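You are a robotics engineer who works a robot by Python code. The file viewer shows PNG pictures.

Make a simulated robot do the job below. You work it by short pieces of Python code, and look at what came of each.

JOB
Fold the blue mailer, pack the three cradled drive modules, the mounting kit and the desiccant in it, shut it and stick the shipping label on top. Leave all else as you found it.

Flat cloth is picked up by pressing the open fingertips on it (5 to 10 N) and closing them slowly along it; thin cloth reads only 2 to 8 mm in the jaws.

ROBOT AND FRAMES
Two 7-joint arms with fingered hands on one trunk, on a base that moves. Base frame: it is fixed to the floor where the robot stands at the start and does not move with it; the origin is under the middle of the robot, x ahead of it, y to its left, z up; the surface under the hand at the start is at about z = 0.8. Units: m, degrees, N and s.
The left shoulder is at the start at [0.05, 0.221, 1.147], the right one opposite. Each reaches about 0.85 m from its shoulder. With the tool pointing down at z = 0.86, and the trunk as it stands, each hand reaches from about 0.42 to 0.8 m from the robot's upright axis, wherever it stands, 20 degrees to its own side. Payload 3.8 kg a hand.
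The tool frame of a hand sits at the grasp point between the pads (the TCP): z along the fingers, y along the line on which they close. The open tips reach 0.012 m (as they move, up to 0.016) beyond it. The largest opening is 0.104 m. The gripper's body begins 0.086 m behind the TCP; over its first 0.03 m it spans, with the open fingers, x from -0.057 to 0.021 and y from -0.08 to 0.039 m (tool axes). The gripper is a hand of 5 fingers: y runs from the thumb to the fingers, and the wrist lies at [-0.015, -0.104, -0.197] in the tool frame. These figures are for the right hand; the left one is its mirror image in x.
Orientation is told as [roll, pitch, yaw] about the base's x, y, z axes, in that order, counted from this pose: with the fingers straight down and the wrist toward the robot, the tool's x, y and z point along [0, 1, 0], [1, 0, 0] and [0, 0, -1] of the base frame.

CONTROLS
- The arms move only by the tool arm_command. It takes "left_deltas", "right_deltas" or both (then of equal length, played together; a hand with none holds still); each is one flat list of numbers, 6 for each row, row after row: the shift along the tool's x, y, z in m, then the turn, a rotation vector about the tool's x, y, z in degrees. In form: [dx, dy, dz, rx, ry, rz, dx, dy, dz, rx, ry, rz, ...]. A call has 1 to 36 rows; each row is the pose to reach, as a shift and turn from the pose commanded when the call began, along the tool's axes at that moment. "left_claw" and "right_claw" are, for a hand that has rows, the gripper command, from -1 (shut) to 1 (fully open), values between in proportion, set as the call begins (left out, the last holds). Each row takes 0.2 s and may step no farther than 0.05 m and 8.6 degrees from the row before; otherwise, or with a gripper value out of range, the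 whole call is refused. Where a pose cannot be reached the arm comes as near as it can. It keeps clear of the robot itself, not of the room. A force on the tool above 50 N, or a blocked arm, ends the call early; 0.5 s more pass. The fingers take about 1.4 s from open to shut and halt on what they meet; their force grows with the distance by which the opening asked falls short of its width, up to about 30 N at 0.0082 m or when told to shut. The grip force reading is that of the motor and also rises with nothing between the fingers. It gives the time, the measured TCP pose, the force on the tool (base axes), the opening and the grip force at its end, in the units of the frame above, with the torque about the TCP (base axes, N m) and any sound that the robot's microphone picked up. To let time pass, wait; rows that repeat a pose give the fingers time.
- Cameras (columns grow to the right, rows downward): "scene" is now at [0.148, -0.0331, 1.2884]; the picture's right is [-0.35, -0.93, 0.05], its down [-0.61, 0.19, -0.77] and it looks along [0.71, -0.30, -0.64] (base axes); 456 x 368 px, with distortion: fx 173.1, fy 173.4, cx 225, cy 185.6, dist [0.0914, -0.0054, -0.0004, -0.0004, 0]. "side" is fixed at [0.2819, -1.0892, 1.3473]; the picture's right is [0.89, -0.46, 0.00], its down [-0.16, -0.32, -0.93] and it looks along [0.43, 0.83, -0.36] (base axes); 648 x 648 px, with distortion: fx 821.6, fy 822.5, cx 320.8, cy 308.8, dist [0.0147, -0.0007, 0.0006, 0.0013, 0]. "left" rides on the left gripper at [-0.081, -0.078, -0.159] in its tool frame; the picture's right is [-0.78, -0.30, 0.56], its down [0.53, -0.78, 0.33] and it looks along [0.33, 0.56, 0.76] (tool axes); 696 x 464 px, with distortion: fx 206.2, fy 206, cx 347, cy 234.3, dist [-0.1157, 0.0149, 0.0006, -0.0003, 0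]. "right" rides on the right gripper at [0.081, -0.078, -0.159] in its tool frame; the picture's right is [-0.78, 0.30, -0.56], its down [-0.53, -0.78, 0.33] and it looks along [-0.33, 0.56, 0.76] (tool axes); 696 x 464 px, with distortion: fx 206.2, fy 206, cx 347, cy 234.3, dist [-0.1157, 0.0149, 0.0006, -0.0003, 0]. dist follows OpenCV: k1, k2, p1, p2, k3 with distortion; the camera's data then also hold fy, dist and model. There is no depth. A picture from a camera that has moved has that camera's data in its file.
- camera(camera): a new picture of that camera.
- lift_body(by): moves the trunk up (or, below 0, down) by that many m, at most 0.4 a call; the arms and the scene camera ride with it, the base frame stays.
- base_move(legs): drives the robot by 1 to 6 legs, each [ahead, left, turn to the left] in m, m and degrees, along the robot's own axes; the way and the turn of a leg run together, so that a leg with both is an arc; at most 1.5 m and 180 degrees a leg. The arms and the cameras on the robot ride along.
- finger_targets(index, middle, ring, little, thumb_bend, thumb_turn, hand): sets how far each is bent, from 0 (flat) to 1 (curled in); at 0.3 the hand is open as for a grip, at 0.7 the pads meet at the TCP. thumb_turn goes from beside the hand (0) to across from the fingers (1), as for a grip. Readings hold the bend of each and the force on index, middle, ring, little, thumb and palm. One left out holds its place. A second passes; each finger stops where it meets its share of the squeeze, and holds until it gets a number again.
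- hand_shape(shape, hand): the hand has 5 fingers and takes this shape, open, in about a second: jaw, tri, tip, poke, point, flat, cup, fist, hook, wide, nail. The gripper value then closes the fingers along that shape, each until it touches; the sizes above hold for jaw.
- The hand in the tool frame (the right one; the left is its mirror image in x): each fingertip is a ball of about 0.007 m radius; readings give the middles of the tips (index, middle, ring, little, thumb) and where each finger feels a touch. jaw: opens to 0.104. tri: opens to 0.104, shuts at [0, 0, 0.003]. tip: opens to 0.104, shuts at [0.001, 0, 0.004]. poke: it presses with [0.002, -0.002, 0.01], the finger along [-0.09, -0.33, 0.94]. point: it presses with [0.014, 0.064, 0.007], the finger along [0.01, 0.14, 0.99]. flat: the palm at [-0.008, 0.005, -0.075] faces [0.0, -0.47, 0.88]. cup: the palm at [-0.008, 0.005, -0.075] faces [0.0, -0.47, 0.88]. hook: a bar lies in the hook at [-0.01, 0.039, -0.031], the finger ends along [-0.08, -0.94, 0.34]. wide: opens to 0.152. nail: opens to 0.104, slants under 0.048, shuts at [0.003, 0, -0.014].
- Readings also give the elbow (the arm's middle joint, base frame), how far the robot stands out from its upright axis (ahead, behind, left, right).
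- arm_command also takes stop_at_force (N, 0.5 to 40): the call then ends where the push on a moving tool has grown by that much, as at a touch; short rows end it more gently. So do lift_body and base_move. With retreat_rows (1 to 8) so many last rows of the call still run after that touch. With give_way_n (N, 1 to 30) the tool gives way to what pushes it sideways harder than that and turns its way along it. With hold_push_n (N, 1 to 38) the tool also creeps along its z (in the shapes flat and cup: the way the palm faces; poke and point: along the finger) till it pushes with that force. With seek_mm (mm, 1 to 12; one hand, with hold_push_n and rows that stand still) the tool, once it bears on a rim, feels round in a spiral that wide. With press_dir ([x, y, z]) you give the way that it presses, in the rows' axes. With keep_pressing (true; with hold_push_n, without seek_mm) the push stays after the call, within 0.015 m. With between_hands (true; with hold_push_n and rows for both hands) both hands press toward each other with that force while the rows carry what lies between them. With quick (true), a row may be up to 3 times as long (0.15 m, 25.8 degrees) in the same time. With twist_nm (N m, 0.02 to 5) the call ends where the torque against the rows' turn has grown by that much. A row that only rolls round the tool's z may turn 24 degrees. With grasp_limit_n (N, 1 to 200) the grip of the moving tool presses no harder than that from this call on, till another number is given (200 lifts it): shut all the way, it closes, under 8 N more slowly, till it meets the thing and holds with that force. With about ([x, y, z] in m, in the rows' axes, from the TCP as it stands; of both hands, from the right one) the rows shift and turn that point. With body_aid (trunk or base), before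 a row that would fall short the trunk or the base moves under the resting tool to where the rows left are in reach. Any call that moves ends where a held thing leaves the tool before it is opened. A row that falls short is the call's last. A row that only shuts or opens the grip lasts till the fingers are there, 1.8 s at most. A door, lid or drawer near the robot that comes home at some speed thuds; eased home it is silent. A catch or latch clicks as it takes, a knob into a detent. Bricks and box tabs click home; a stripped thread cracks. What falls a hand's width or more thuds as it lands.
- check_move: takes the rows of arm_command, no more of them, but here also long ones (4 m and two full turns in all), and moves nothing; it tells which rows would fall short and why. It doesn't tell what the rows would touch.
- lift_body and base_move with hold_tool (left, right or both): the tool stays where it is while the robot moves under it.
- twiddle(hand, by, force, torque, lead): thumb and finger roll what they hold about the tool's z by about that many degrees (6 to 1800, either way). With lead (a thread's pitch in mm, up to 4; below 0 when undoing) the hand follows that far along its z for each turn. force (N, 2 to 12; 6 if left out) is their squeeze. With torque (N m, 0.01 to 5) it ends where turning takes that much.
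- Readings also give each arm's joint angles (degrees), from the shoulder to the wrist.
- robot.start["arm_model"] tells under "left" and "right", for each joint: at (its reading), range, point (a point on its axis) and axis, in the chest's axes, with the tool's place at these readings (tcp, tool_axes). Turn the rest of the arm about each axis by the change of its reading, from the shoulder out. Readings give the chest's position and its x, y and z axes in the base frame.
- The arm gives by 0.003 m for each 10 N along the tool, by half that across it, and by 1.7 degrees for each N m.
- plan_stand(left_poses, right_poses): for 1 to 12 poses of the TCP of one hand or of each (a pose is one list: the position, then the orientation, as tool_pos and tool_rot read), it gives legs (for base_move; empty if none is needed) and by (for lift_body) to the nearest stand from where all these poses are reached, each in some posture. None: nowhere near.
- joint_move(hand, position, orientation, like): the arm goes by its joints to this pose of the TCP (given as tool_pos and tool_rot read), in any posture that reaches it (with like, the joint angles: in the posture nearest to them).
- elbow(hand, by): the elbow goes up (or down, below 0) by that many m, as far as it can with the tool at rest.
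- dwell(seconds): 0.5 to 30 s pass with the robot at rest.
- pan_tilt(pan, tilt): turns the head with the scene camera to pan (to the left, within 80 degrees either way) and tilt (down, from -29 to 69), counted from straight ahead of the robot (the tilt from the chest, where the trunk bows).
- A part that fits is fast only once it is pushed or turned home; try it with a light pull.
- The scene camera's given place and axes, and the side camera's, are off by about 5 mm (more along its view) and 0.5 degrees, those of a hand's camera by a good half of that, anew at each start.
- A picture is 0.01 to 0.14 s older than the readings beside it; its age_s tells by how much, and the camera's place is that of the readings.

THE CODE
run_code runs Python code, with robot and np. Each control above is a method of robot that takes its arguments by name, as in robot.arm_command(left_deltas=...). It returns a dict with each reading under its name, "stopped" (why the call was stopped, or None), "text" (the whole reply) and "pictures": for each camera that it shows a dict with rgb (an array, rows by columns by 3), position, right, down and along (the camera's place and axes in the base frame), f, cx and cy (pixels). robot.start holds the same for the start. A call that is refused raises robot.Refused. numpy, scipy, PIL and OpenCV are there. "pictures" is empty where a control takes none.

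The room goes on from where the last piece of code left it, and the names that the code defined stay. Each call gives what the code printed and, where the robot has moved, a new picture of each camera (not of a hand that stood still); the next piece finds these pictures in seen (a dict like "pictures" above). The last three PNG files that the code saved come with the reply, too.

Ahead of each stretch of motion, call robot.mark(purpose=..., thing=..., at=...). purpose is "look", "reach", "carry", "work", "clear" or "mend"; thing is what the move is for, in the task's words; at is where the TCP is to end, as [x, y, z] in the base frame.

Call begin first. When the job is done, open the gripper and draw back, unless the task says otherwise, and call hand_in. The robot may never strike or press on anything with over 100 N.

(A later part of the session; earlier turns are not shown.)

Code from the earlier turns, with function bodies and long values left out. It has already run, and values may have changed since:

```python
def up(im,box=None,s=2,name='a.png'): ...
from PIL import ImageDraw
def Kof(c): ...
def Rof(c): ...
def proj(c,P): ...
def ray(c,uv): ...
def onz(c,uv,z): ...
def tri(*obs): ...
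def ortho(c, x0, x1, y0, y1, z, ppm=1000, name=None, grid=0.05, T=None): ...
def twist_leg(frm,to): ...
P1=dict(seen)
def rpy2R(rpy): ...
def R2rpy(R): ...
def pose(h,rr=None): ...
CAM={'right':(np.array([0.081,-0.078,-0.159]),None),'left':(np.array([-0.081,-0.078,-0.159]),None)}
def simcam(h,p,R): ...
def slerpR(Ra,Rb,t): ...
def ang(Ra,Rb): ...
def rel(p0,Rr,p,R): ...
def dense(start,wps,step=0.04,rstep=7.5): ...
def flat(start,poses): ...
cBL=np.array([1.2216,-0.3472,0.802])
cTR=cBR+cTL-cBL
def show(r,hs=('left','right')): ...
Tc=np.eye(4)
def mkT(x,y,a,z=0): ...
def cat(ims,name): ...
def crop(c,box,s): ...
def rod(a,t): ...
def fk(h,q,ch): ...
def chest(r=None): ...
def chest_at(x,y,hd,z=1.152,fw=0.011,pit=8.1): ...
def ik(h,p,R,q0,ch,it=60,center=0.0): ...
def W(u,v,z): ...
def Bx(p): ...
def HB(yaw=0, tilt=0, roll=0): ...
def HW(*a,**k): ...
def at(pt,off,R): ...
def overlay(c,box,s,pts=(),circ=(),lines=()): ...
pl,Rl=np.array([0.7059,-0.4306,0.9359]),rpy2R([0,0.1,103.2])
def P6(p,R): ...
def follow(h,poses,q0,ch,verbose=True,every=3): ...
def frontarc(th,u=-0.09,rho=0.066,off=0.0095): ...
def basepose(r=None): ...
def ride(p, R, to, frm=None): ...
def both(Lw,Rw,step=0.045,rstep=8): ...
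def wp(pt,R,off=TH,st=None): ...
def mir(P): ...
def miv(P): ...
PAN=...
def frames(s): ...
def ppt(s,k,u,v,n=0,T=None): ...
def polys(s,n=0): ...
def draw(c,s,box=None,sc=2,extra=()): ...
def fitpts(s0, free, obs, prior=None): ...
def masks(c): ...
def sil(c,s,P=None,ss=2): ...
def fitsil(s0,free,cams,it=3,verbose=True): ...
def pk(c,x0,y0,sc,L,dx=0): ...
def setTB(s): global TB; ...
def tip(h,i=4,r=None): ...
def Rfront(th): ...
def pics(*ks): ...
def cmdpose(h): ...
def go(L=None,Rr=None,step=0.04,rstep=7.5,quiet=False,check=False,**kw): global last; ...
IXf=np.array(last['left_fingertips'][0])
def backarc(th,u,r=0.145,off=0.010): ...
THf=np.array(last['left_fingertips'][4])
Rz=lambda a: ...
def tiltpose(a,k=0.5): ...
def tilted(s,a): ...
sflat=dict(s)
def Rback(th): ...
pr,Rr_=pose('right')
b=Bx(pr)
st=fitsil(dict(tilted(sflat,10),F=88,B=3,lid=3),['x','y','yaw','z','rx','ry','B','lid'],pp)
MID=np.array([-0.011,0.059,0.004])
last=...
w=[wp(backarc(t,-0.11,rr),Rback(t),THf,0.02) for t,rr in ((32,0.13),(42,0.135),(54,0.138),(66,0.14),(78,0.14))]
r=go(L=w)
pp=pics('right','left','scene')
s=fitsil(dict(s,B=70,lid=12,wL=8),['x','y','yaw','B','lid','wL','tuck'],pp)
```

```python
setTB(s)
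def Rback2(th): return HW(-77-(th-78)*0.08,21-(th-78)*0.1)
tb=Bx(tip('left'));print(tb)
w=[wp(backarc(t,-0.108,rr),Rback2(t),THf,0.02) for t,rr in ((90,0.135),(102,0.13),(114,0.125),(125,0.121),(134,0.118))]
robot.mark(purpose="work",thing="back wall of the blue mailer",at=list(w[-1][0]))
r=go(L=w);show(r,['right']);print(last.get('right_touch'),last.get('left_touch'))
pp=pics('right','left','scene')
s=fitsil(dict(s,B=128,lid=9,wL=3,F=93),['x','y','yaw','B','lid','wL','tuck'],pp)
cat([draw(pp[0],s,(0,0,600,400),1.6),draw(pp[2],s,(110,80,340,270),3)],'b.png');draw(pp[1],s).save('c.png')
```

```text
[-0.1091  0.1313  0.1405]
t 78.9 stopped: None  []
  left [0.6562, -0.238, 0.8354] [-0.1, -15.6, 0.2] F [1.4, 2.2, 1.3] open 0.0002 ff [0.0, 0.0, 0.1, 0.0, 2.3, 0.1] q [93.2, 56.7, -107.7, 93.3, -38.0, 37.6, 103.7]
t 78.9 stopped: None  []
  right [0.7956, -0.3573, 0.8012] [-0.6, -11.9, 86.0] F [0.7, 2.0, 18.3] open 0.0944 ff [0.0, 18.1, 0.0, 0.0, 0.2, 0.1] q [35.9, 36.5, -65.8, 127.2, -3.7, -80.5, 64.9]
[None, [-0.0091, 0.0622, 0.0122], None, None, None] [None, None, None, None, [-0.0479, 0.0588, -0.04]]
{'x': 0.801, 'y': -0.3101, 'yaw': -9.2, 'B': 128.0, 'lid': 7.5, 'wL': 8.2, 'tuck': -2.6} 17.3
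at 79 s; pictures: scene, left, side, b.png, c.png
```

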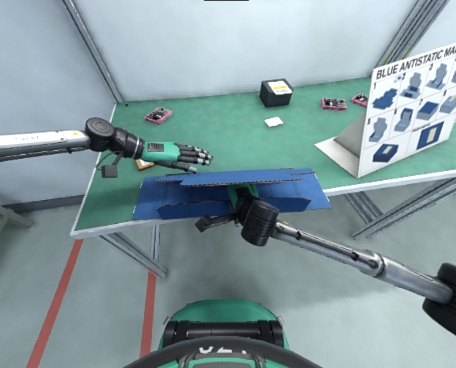

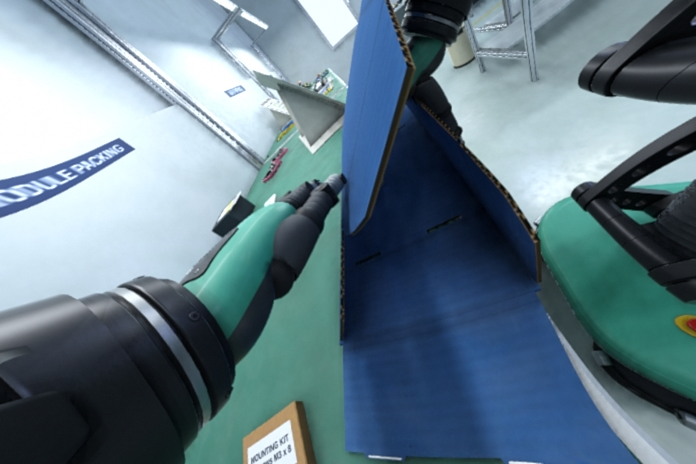

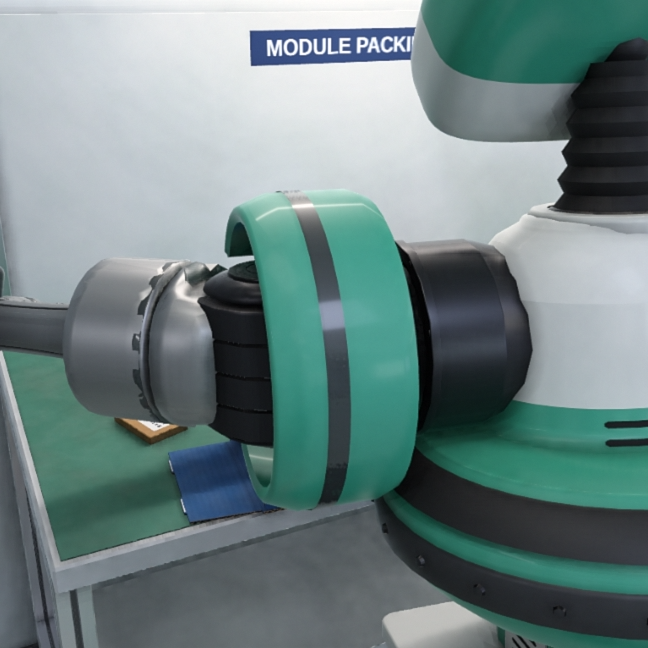

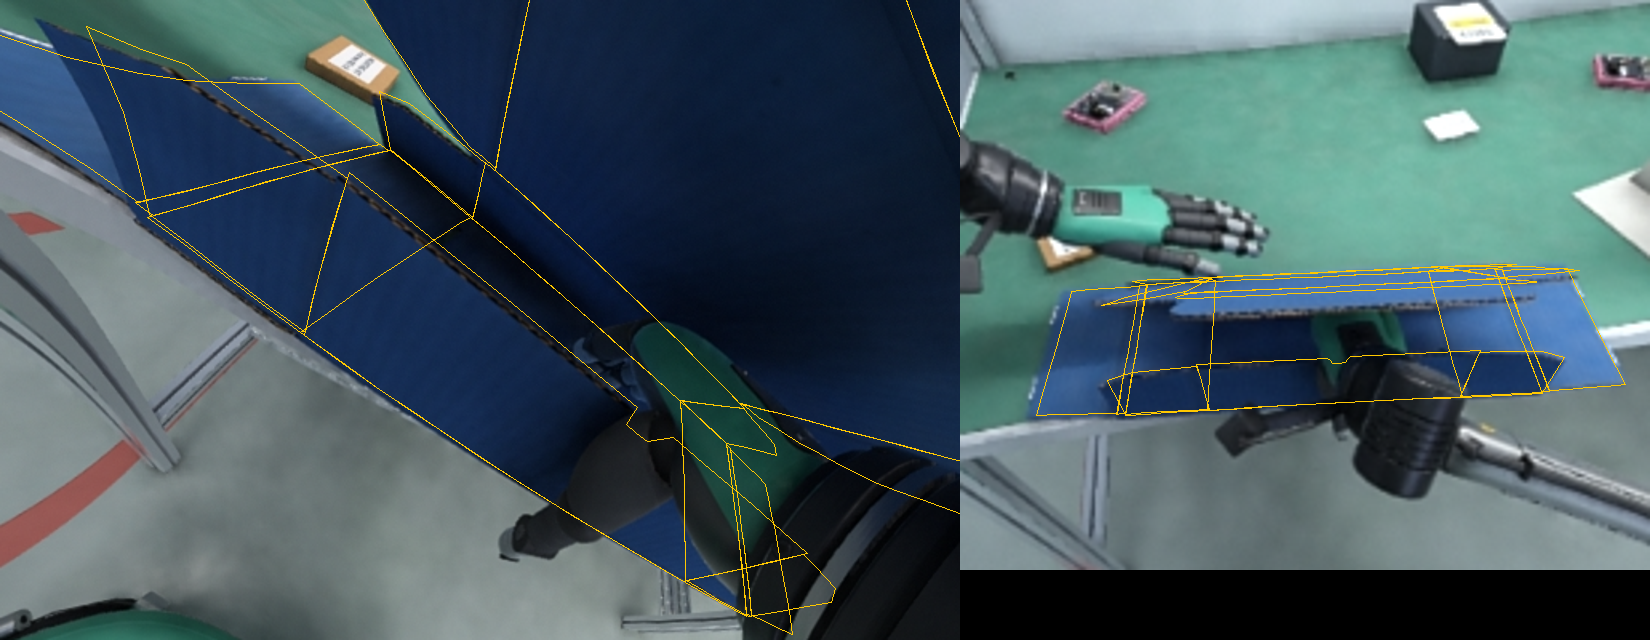

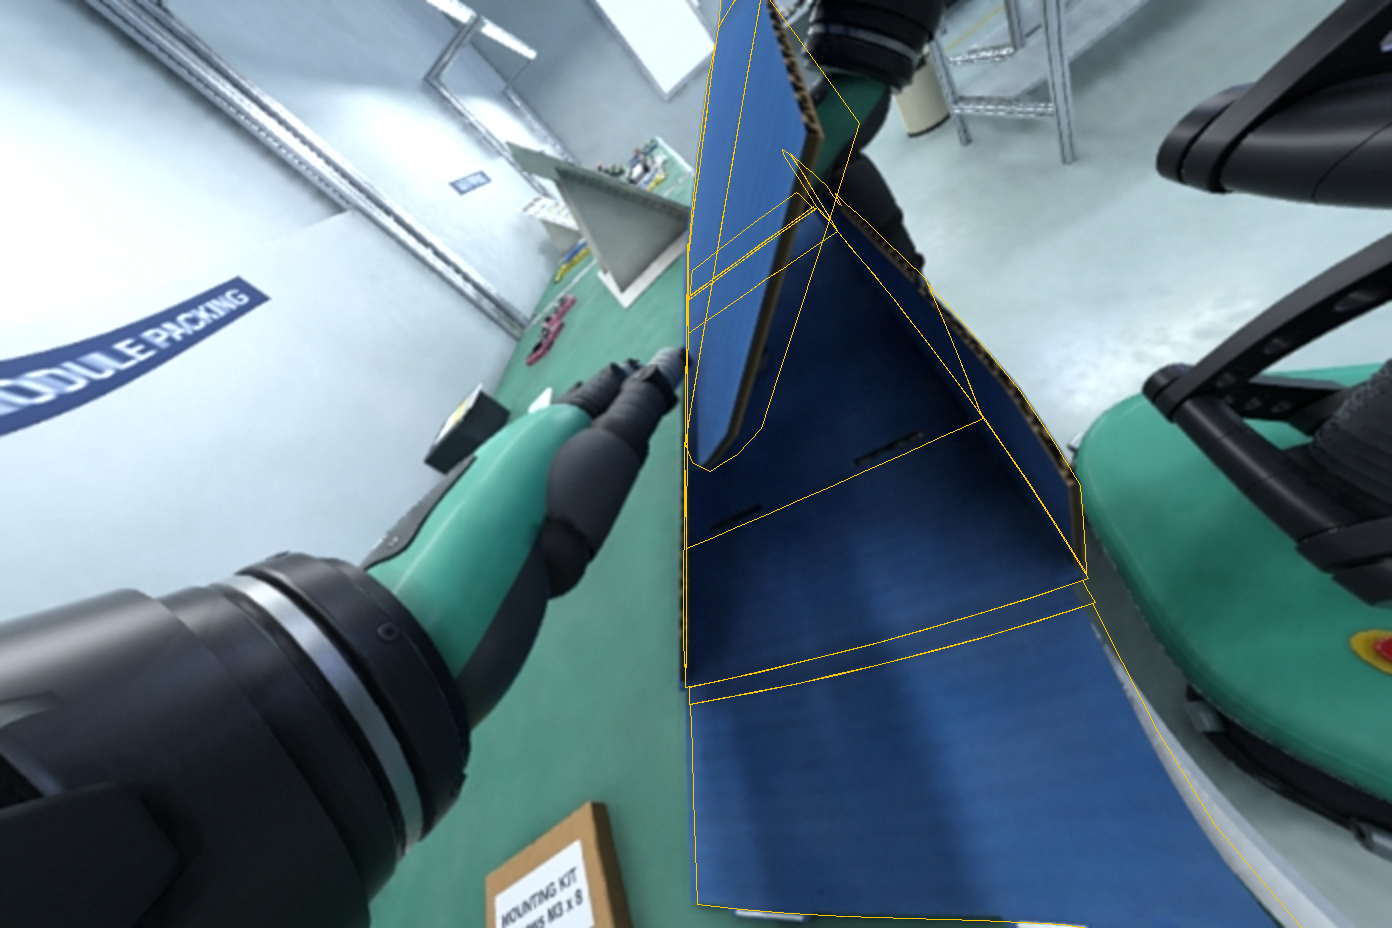

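```python
w=[wp(backarc(140.5,-0.108,0.117),Rback2(138),THf,0.007)]
r=go(L=w);show(r,['right']);print(last.get('left_touch'))
pp=pics('right','left','scene')
s=fitsil(dict(s,B=133,lid=10,wL=1,F=89),['B','lid'],pp)
w=[wp(backarc(t,-0.108,rr),Rback2(t),THf,0.03) for t,rr in ((125,0.12),(110,0.123),(95,0.125),(80,0.125))]+[wp(backarc(72,-0.2,0.125),Rback2(85),THf,0.035)]
robot.mark(purpose="clear",thing="back wall of the blue mailer",at=list(w[-1][0]))
r=go(L=w);show(r,['right']);print(last.get('left_touch'))
pp=pics('right','left','scene')
s=fitsil(dict(s,B=87,lid=0,wL=0,tuck=0),['x','y','yaw','B','lid','wL','tuck'],pp)
cat([draw(pp[0],s,(0,0,600,400),1.6),draw(pp[2],s,(110,50,340,240),3)],'b.png');draw(pp[1],s).save('c.png')
```

```text
t 82.0 stopped: None  []
  left [0.6548, -0.2442, 0.8279] [-0.3, -14.9, -0.4] F [-0.4, 1.4, 1.9] open 0.0002 ff [0.1, 0.0, 0.0, 0.0, 2.0, 0.0] q [93.0, 56.9, -108.5, 94.2, -38.9, 37.1, 103.8]
t 82.0 stopped: None  []
  right [0.7953, -0.3571, 0.8012] [-0.5, -12.0, 85.8] F [1.8, 3.0, 17.9] open 0.0944 ff [0.0, 18.2, 0.0, 0.0, 0.3, 0.1] q [35.9, 36.3, -65.8, 127.2, -3.8, -80.6, 64.9]
[None, None, None, None, [-0.0483, 0.0593, -0.0392]]
{'B': 136.8, 'lid': 2.5} 22.43
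t 84.9 stopped: None  []
  left [0.5864, -0.1037, 0.8572] [0.6, -20.4, 3.6] F [1.2, 0.5, 0.0] open 0.0002 ff [0.0, 0.0, 0.0, 0.1, 0.0, 0.0] q [86.3, 44.2, -95.4, 51.2, -27.0, 61.7, 87.9]
t 84.9 stopped: None  []
  right [0.7951, -0.3558, 0.7997] [-0.5, -12.0, 86.0] F [2.2, 3.7, 17.9] open 0.0968 ff [0.1, 17.4, 0.0, 0.0, 0.5, 0.0] q [35.9, 36.3, -65.8, 127.1, -3.8, -80.6, 64.9]
None
{'x': 0.8018, 'y': -0.3112, 'yaw': -8.9, 'B': 99.0, 'lid': 1.5, 'wL': 2.2, 'tuck': 3.0} 20.9
at 85 s; pictures: scene, right, left, side, b.png, c.png
```

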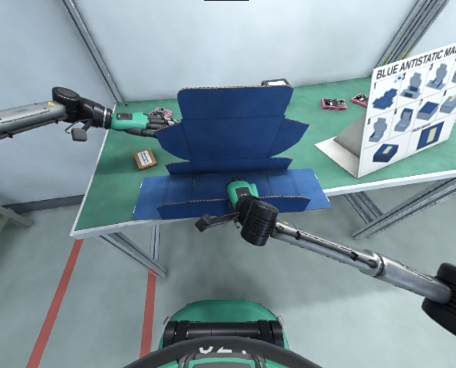

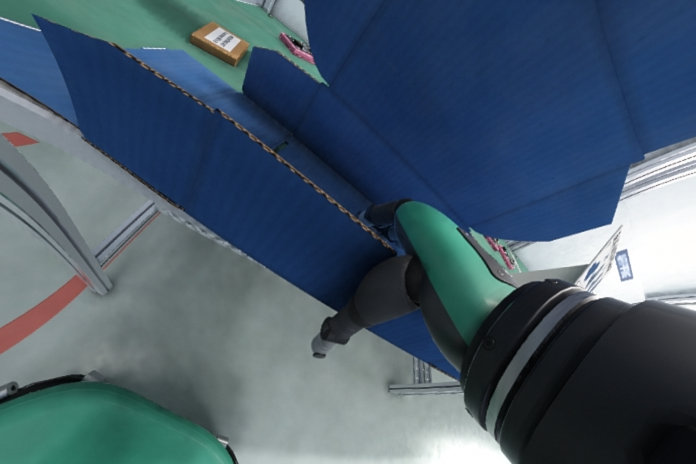

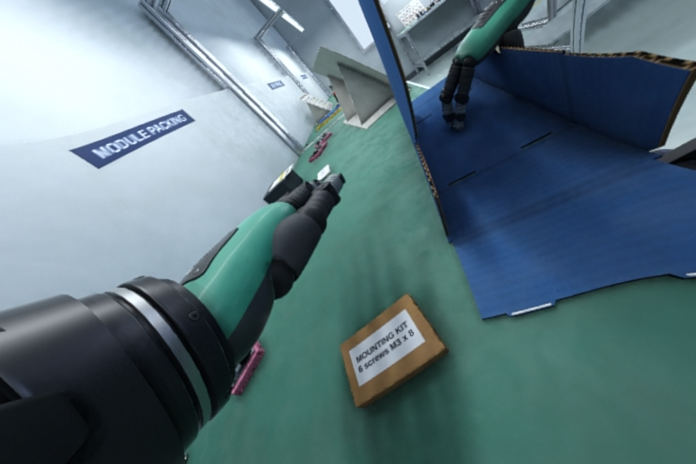

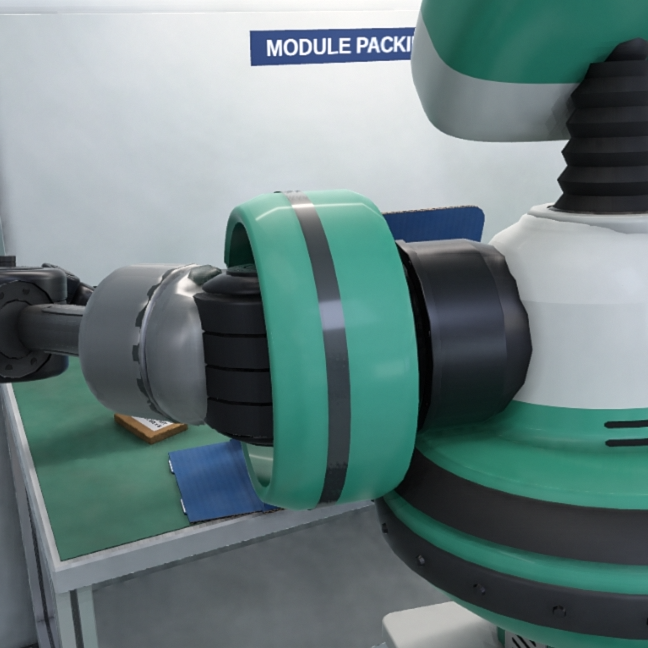

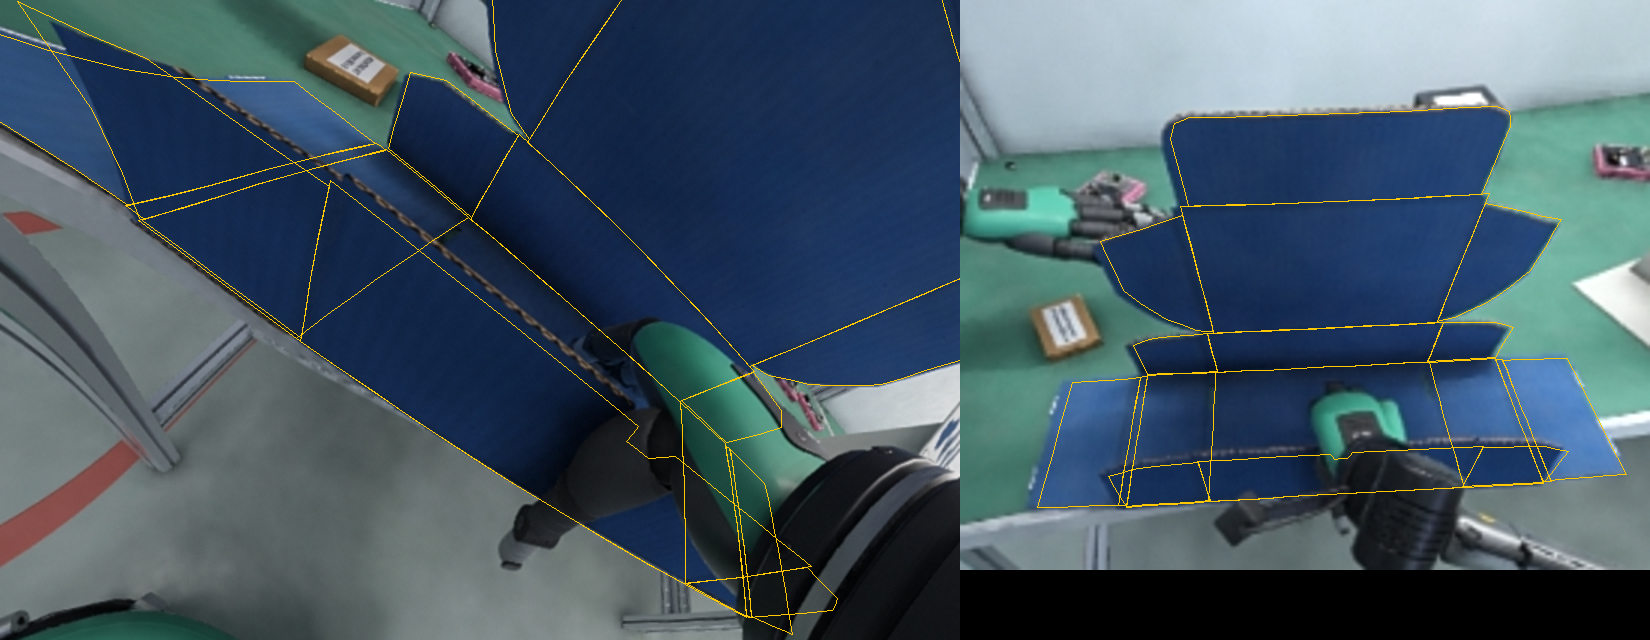

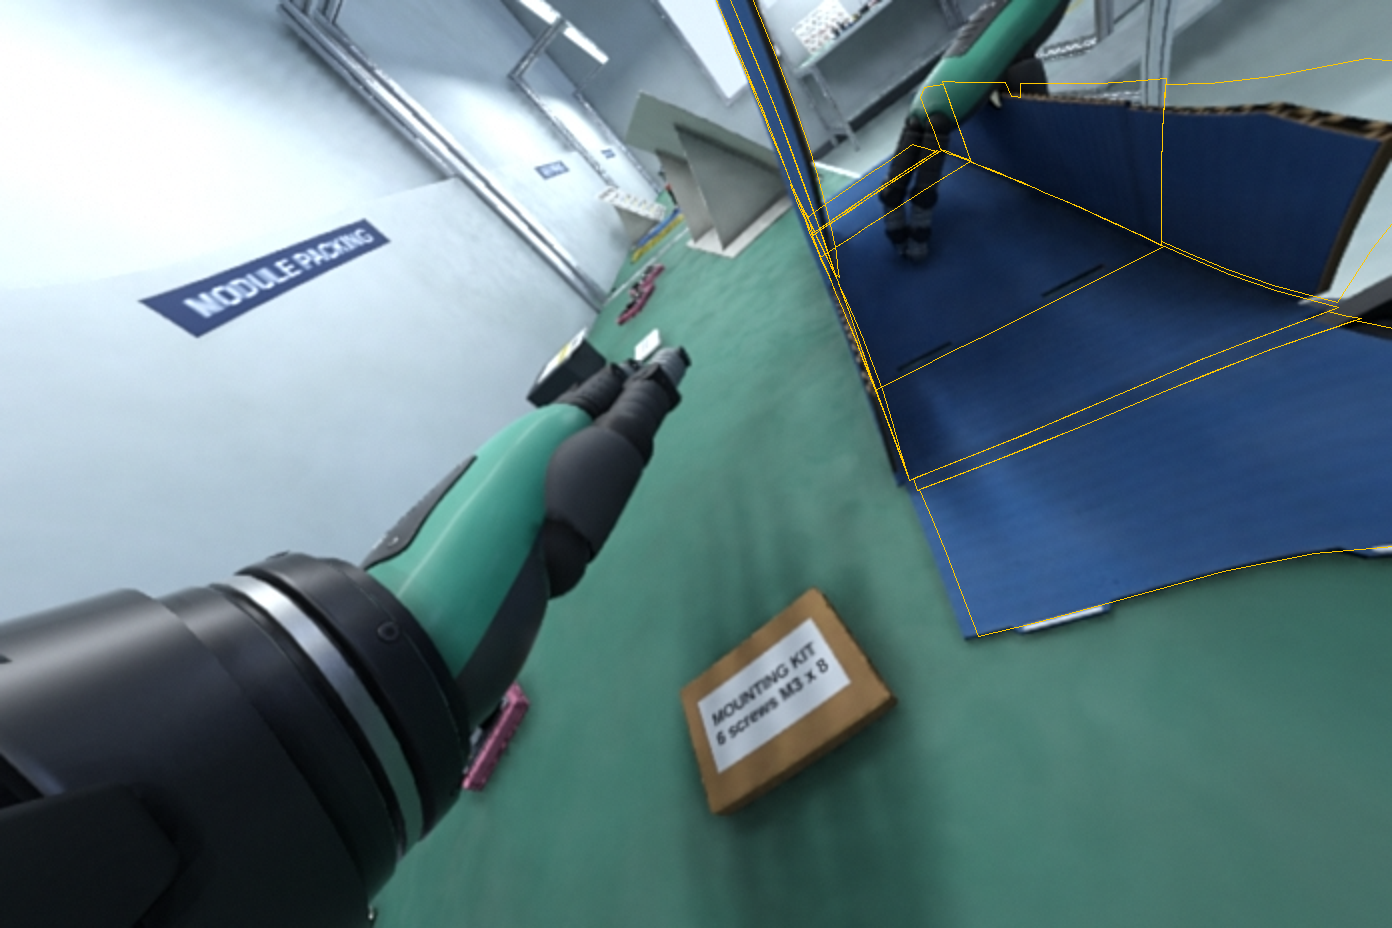

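```python
setTB(s)
LIf=np.array(last['left_fingertips'][3]);print(LIf)
Rp_=HW(-78,22)
def fwd(th,u=-0.118,r=0.12): return backarc(th,u,r,-0.0085)
w=[wp(W(-0.245,0.17,0.125),Rp_,IXf),wp(W(-0.245,-0.03,0.12),Rp_,IXf),wp(fwd(112,-0.2),Rp_,LIf),wp(fwd(110),Rp_,LIf,0.03)]+[wp(fwd(t),Rp_,LIf,0.022) for t in (100,90,80,70,62,55)]
for p,R in w: print(Bx(p+R@IXf),Bx(p+R@LIf),Bx(p+R@THf),Bx(p+R@CAM['left'][0])) if 0 else None
```

```text
[ 0.055   0.0742 -0.0332]
Traceback (most recent call last):
  File "code44", line 7, in <module>
    for p,R in w: print(Bx(p+R@IXf),Bx(p+R@LIf),Bx(p+R@THf),Bx(p+R@CAM['left'][0])) if 0 else None
        ^^^
ValueError: too many values to unpack (expected 2)
at 85 s; pictures: none, as the robot has not moved
```

```python
TIPS={'open':[[0.006,0.058,0.003],[-0.011,0.059,0.004],[-0.028,0.06,0],[-0.043,0.057,-0.019],[0,-0.059,0.002]],
'shut':[[0.006,0.007,0.004],[-0.011,0.007,0.004],[-0.027,0.008,0],[-0.042,0.01,-0.012],[0,-0.008,0.003]],
'flat':[[0.0117,0.0956,-0.0219],[-0.0104,0.101,-0.0151],[-0.032,0.092,-0.0179],[-0.054,0.073,-0.032],[0.0478,0.0512,-0.0454]]}
def jawtips(c): f=(c+1)/2;return np.array(TIPS['open'])*f+np.array(TIPS['shut'])*(1-f)
MCP=np.array([[0.008,0.036,-0.060],[-0.010,0.037,-0.061],[-0.026,0.033,-0.063],[-0.042,0.025,-0.067]]);FL=[0.070,0.076,0.073,0.060]
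def knee(a,b,l1,l2,out):
    d=np.linalg.norm(b-a);e=(b-a)/d
    if d>=l1+l2: return a+e*d*l1/(l1+l2)
    x=(d*d+l1*l1-l2*l2)/(2*d);o=out-e*(out@e);o/=np.linalg.norm(o);return a+e*x+o*np.sqrt(max(l1*l1-x*x,0))
def handmodel(h,tips):
    tips=np.array(tips,float);out=[]
    def cap(n,a,b,r1,r2=None,k=5):
        for t in np.linspace(0,1,k): out.append((n,np.array(a)*(1-t)+np.array(b)*t,r1+((r2 or r1)-r1)*t))
    for i,n in enumerate(['index','middle','ring','little']):
        k=knee(MCP[i],tips[i],FL[i]*0.53,FL[i]*0.455,np.array([0,1,-0.3]))
        cap(n+'P',MCP[i],k,0.0095,0.0085);cap(n,k,tips[i],0.0085,0.007)
        cap('palm',MCP[i]+[0,-0.005,-0.003],[MCP[i][0]*0.7-0.004,-0.045,-0.113],0.012,0.016,7)
    cmc=np.array([0.004,-0.043,-0.098]);k=knee(cmc,tips[4],0.055,0.05,np.array([0,-1,-0.2]))
    cap('thumbB',cmc,k,0.018,0.012,6);cap('thumb',k,tips[4],0.011,0.008,7)
    cap('wrist',[-0.015,-0.066,-0.146],[-0.015,-0.104,-0.197],0.036,0.045,4)
    cap('cam',[0.085,-0.085,-0.168],[0.085,-0.085,-0.168],0.027,k=1);cap('camarm',[0.075,-0.088,-0.172],[0.0,-0.085,-0.172],0.008,k=5)
    P=np.array([o[1] for o in out])
    if h=='left':P[:,0]*=-1
    return [o[0] for o in out],P,np.array([o[2] for o in out])
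def curtips(h):
    t=np.array(last[h+'_fingertips'],float)
    if h=='left':t[:,0]*=-1
    return t
def pdist(poly,Q):
    A=np.array(poly);B=np.roll(A,-1,0);d=B-A;x=Q[:,None,:2]-A[None]
    t=np.clip((x*d).sum(2)/(d*d).sum(1),0,1);e=np.linalg.norm(x-t[...,None]*d,axis=2).min(1)
    cr=((A[None,:,1]>Q[:,None,1])!=(B[None,:,1]>Q[:,None,1]))&(Q[:,None,0]<A[None,:,0]+(Q[:,None,1]-A[None,:,1])*d[None,:,0]/np.where(d[:,1]==0,1e-9,d[:,1])[None])
    e=np.where(cr.sum(1)%2==1,0,e);return np.hypot(e,Q[:,2])-0.0015
def inbox(Q,c,R,half):
    q=np.abs((Q-c)@R)-half;return np.linalg.norm(np.maximum(q,0),axis=1)+np.minimum(q.max(1),0)
OBST={'table':(np.array([1.0,-0.02,0.782]),Rz(-1.9),np.array([0.66,0.35,0.018])),
'card':((cBL+cTR)/2,Tc[:3,:3],np.array([0.21,0.153,0.002]))}
def clear(h,p,R,s,tips=None,other=None,thr=0.008,skip=()):
    n,P,rad=handmodel(h,curtips(h) if tips is None else tips);Q=P@R.T+p;T=frames(s);o=[]
    for k in PAN:
        if k in skip: continue
        d=pdist(PAN[k][3],(Q-T[k][1])@T[k][0])-rad;i=d.argmin()
        if d[i]<thr:o.append((k,n[i],round(d[i]*1000)))
    for k,b in OBST.items():
        d=inbox(Q,*b)-rad;i=d.argmin()
        if d[i]<(thr if k!='card' else 0.04):o.append((k,n[i],round(d[i]*1000)))
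    g='right' if h=='left' else 'left'
    p2,R2,t2=other or (*pose(g),curtips(g));n2,P2,r2=handmodel(g,t2);Q2=P2@R2.T+p2
    D=np.linalg.norm(Q[:,None]-Q2[None],axis=2)-rad[:,None]-r2[None];i,j=np.unravel_index(D.argmin(),D.shape)
    if D[i,j]<0.025:o.append(('other:'+n2[j],n[i],round(D[i,j]*1000)))
    return o
def drawhand(a,c,h,box,sc,p=None,R=None,tips=None):
    if p is None:p,R=pose(h)
    n,P,rad=handmodel(h,curtips(h) if tips is None else tips);Q=P@R.T+p;d=ImageDraw.Draw(a)
    for q,r_ in zip(Q,rad):
        x,y=((proj(c,q)+0.5-box[:2])*sc)[0];k=r_/np.linalg.norm(q-c['position'])*c['f']*sc
        if np.isfinite(x):d.ellipse([x-k,y-k,x+k,y+k],outline=(255,255,0))
    return a
a=drawhand(crop(pp[1],(400,0,600,150),4),pp[1],'right',(400,0,600,150),4)
b=drawhand(crop(P1['side'],(300,210,560,460),3),P1['side'],'left',(300,210,560,460),3,pl,Rl0:=rpy2R([0,0.1,103.2]),TIPS['open'])
cat([a,b],'a.png')
w=[wp(W(-0.245,0.17,0.125),Rp_,IXf),wp(W(-0.245,-0.03,0.12),Rp_,IXf),wp(fwd(112,-0.2),Rp_,LIf),wp(fwd(110),Rp_,LIf,0.03)]+[wp(fwd(t),Rp_,LIf,0.022) for t in (100,90,80,70,62,55)]
for p,R in dense(pose('left'),w[:4]): print(Bx(p+R@LIf),clear('left',p,R,s))
for t in (90,70,55): print(t,clear('left',*wp(fwd(t),Rp_,LIf),dict(s,B=t+3,lid=-8)))
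```

```text
[-0.2277  0.2351  0.119 ] []
[-0.255   0.2327  0.1232] []
[-0.2824  0.2302  0.1275] []
[-0.2824  0.1969  0.1266] []
[-0.2824  0.1636  0.1258] []
[-0.2824  0.1302  0.125 ] []
[-0.2824  0.0969  0.1241] []
[-0.2824  0.0636  0.1233] []
[-0.2824  0.0302  0.1225] []
[-0.2549  0.0305  0.1182] []
[-0.2275  0.0309  0.1139] []
[-0.2     0.0312  0.1096] []
[-0.1727  0.0324  0.1102] []
[-0.1453  0.0337  0.1108] []
[-0.118   0.035   0.1114] []
90 [('lid', 'little', 0), ('wL', 'little', 0)]
70 [('lid', 'little', 0), ('wL', 'little', 0)]
55 [('lid', 'little', 0), ('wL', 'little', 0)]
at 85 s; pictures: a.png
```

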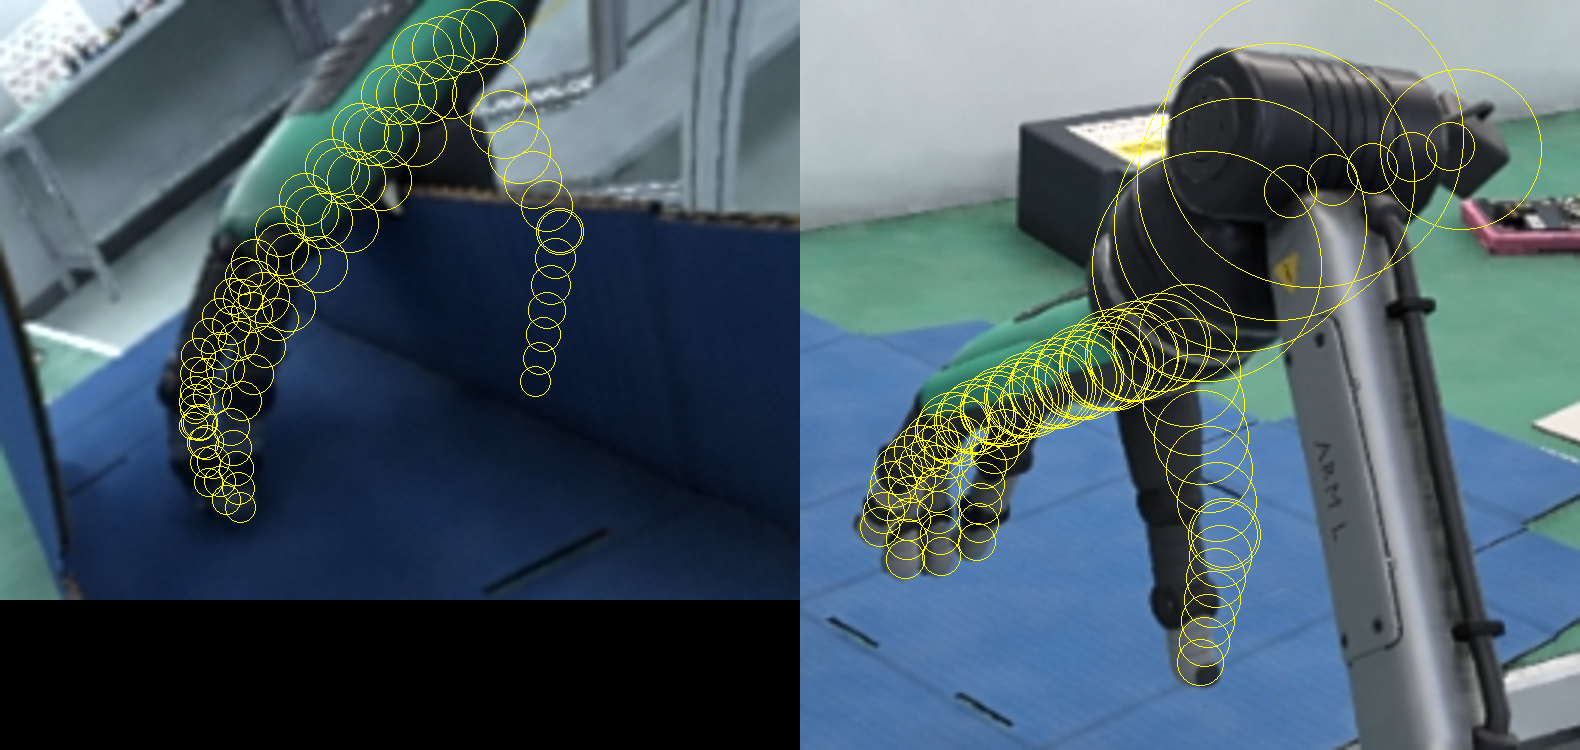

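```python
MCP[:,2]-=0.007;FL=[0.076,0.082,0.079,0.066]
def handmodel(h,tips):
    tips=np.array(tips,float);out=[]
    def cap(n,a,b,r1,r2=None,k=5):
        for t in np.linspace(0,1,k): out.append((n,np.array(a)*(1-t)+np.array(b)*t,r1+((r2 or r1)-r1)*t))
    for i,n in enumerate(['index','middle','ring','little']):
        k=knee(MCP[i],tips[i],FL[i]*0.53,FL[i]*0.465,np.array([0,1,-0.3]))
        cap(n+'P',MCP[i],k,0.0095,0.0085);cap(n,k,tips[i],0.0085,0.007)
        cap('palm',MCP[i]+[0,-0.005,-0.003],[MCP[i][0]*0.7-0.004,-0.045,-0.12],0.012,0.018,7)
    cmc=np.array([0.004,-0.032,-0.095]);k=knee(cmc,tips[4],0.05,0.053,np.array([0,-1,-0.2]))
    cap('thumbB',cmc,k,0.018,0.012,6);cap('thumb',k,tips[4],0.011,0.008,7)
    cap('wrist',[-0.015,-0.066,-0.146],[-0.015,-0.104,-0.197],0.036,0.043,4)
    cap('cam',[0.085,-0.085,-0.168],[0.085,-0.085,-0.168],0.024,k=1);cap('camarm',[0.075,-0.088,-0.172],[0.0,-0.085,-0.172],0.008,k=5)
    P=np.array([o[1] for o in out])
    if h=='left':P[:,0]*=-1
    return [o[0] for o in out],P,np.array([o[2] for o in out])
w=[wp(W(-0.225,0.15,0.125),Rp_,IXf),wp(W(-0.225,0.0,0.12),Rp_,IXf),wp(fwd(112,-0.215),Rp_,LIf),wp(fwd(108),Rp_,LIf,0.035)]+[wp(fwd(t),Rp_,LIf,0.022) for t in (100,90,80,70,61,53)]
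bad=[(Bx(p+R@LIf),clear('left',p,R,s)) for p,R in dense(pose('left'),w[:4])];print([b for b in bad if b[1]])
robot.mark(purpose="mend",thing="back wall of the blue mailer, leaning in",at=list(w[-1][0]))
r=go(L=w);show(r,['right']);print(last.get('left_touch'))
pp=pics('right','left','scene')
s2=fitsil(dict(s,B=56,lid=-8,wL=0,tuck=0),['x','y','yaw','B','lid','wL','tuck'],pp)
cat([draw(pp[0],s2,(0,0,600,400),1.6),draw(pp[2],s2,(110,50,340,240),3)],'b.png');draw(pp[1],s2).save('c.png')
```

```text
[]
t 88.9 stopped: None  []
  left [0.6543, -0.203, 0.8442] [-0.2, -21.9, 3.0] F [-0.5, -0.5, 0.2] open 0.0002 ff [0.0, 0.0, 0.0, 0.3, 0.0, 0.0] q [84.2, 55.7, -96.6, 85.3, -32.9, 41.2, 97.2]
t 88.9 stopped: None  []
  right [0.795, -0.3559, 0.8] [-0.5, -12.0, 86.0] F [2.4, 3.2, 16.8] open 0.0952 ff [0.0, 17.2, 0.0, 0.0, 0.6, 0.0] q [35.9, 36.3, -65.8, 127.1, -3.8, -80.6, 64.9]
None
{'x': 0.8018, 'y': -0.3094, 'yaw': -8.3, 'B': 53.8, 'lid': 4.4, 'wL': -0.8, 'tuck': -9.4} 33.54
at 89 s; pictures: scene, right, left, side, b.png, c.png
```

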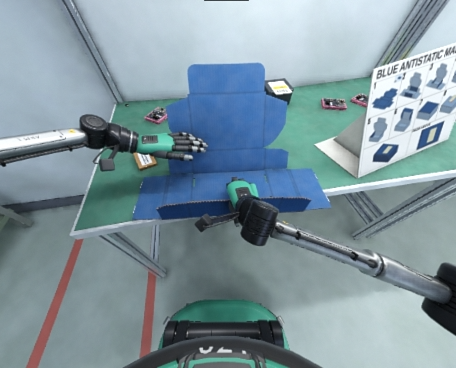

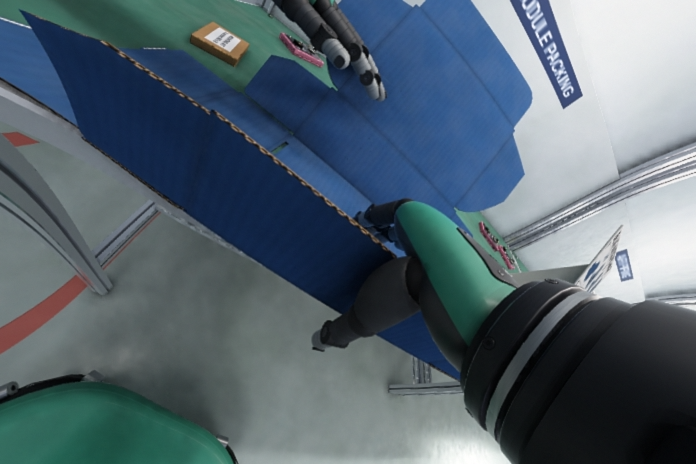

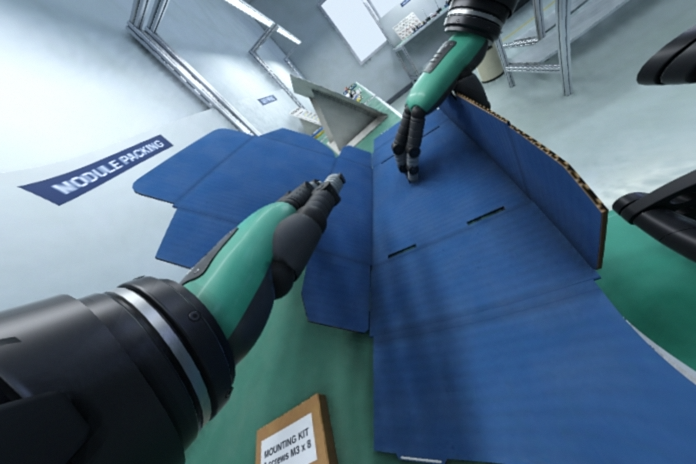

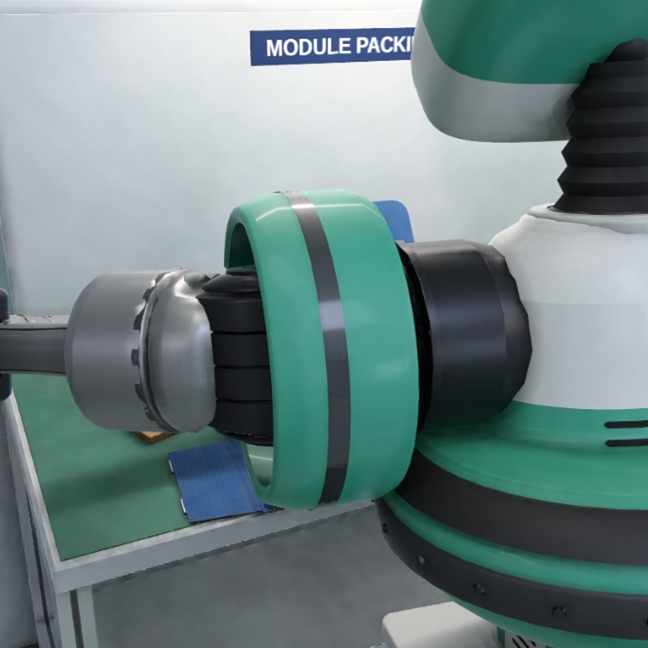

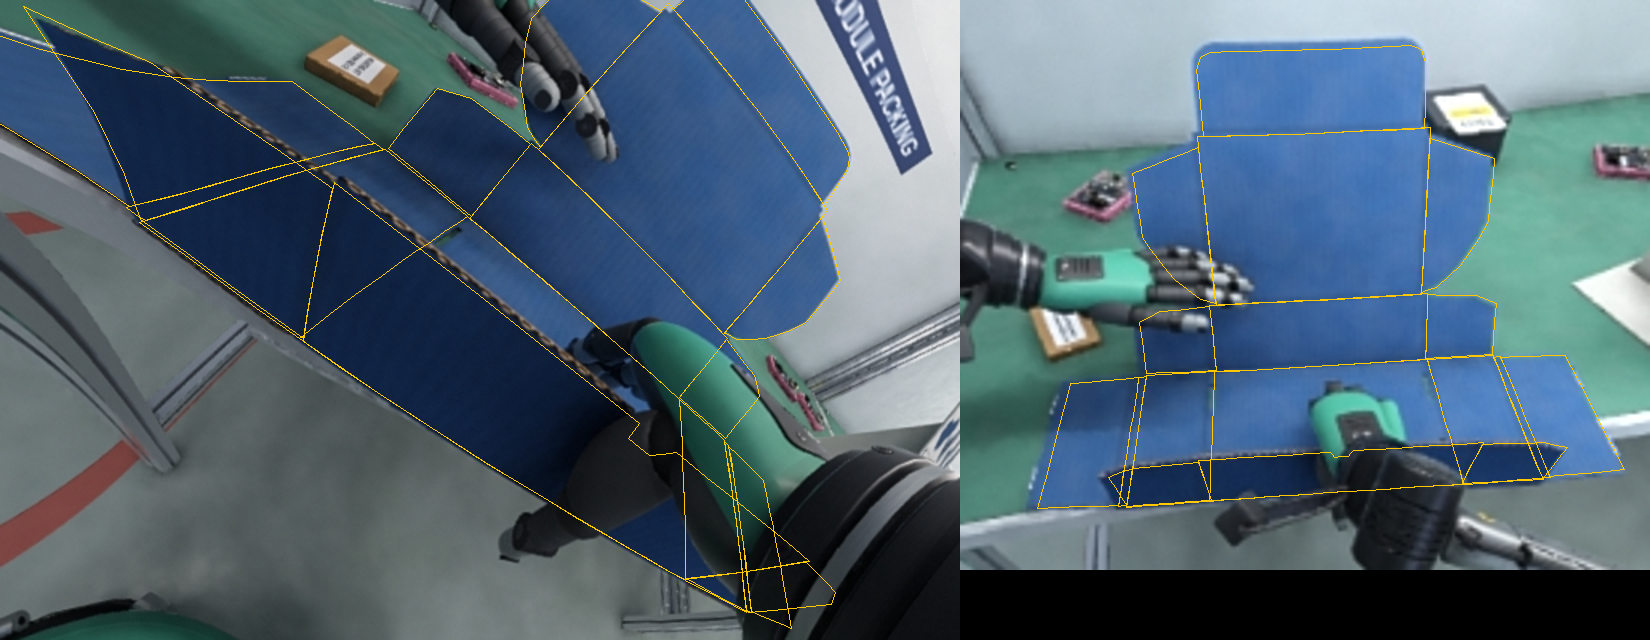

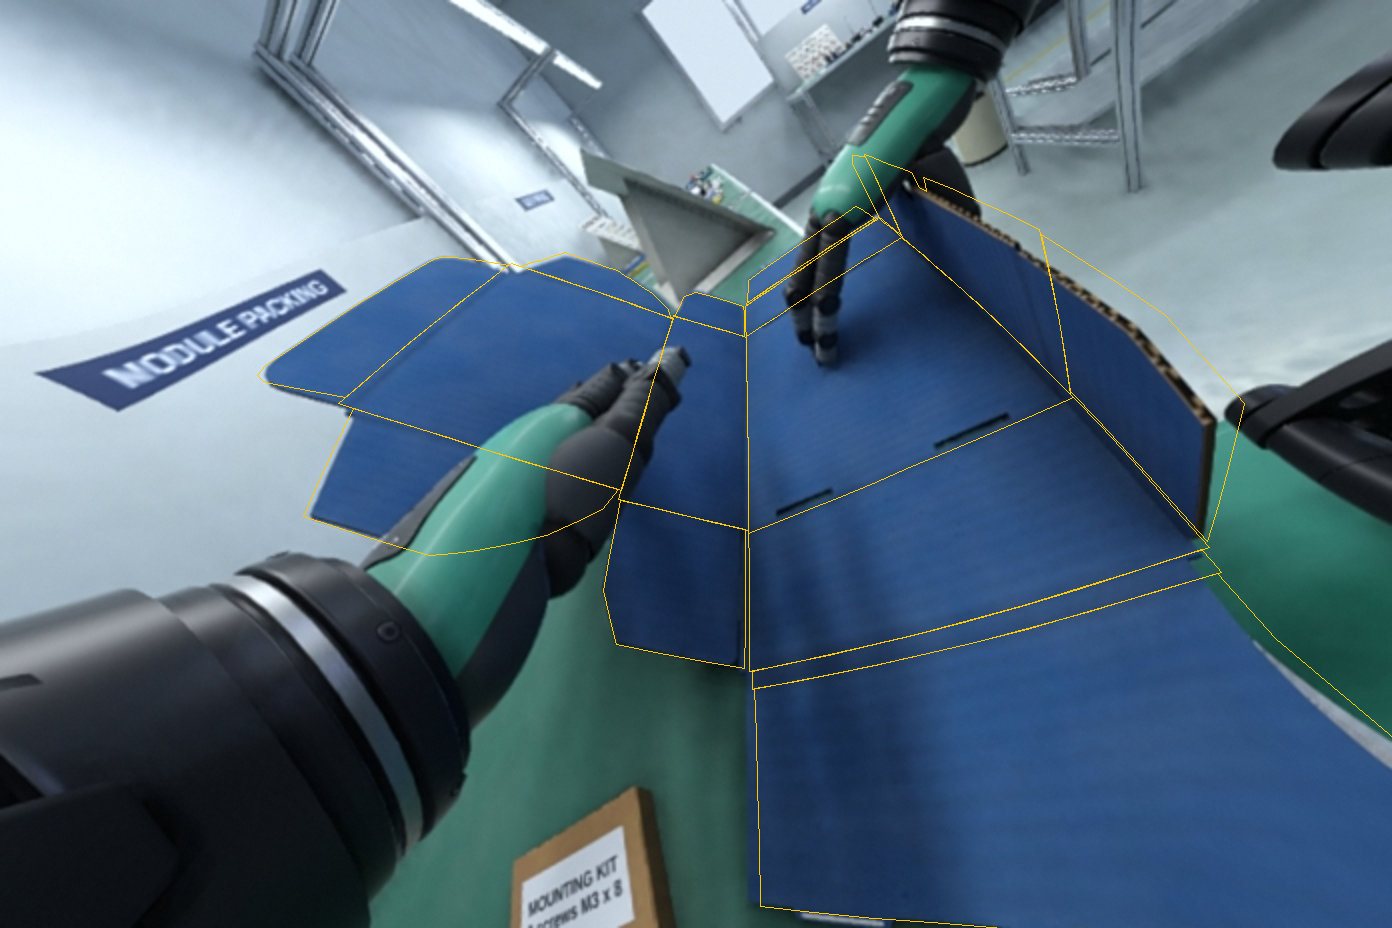

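```python
w=[wp(fwd(66,-0.125),Rp_,LIf,0.025),wp(fwd(80,-0.17),Rp_,LIf),wp(fwd(80,-0.255),Rp_,LIf)]
robot.mark(purpose="mend",thing="back wall of the blue mailer",at=list(w[-1][0]))
r=go(L=w)
pp=pics('right','left','scene')
s2=fitsil(dict(s2,B=65,lid=0,wL=0,tuck=0),['x','y','yaw','B','lid','tuck'],pp)
cat([draw(pp[0],s2,(0,0,600,400),1.6),draw(pp[2],s2,(110,50,340,240),3)],'b.png')
```

```text
t 91.3 stopped: None  []
  left [0.5107, -0.2353, 0.863] [-0.2, -21.9, 3.0] F [0.2, -0.7, -0.9] open 0.0002 ff [0.0, 0.0, 0.0, 0.1, 0.1, 0.0] q [82.5, 76.3, -93.8, 90.9, -29.4, 54.3, 88.2]
{'x': 0.8014, 'y': -0.3109, 'yaw': -8.4, 'B': 65.0, 'lid': 0.0, 'tuck': 1.9} 23.8
at 91 s; pictures: scene, left, side, b.png
```

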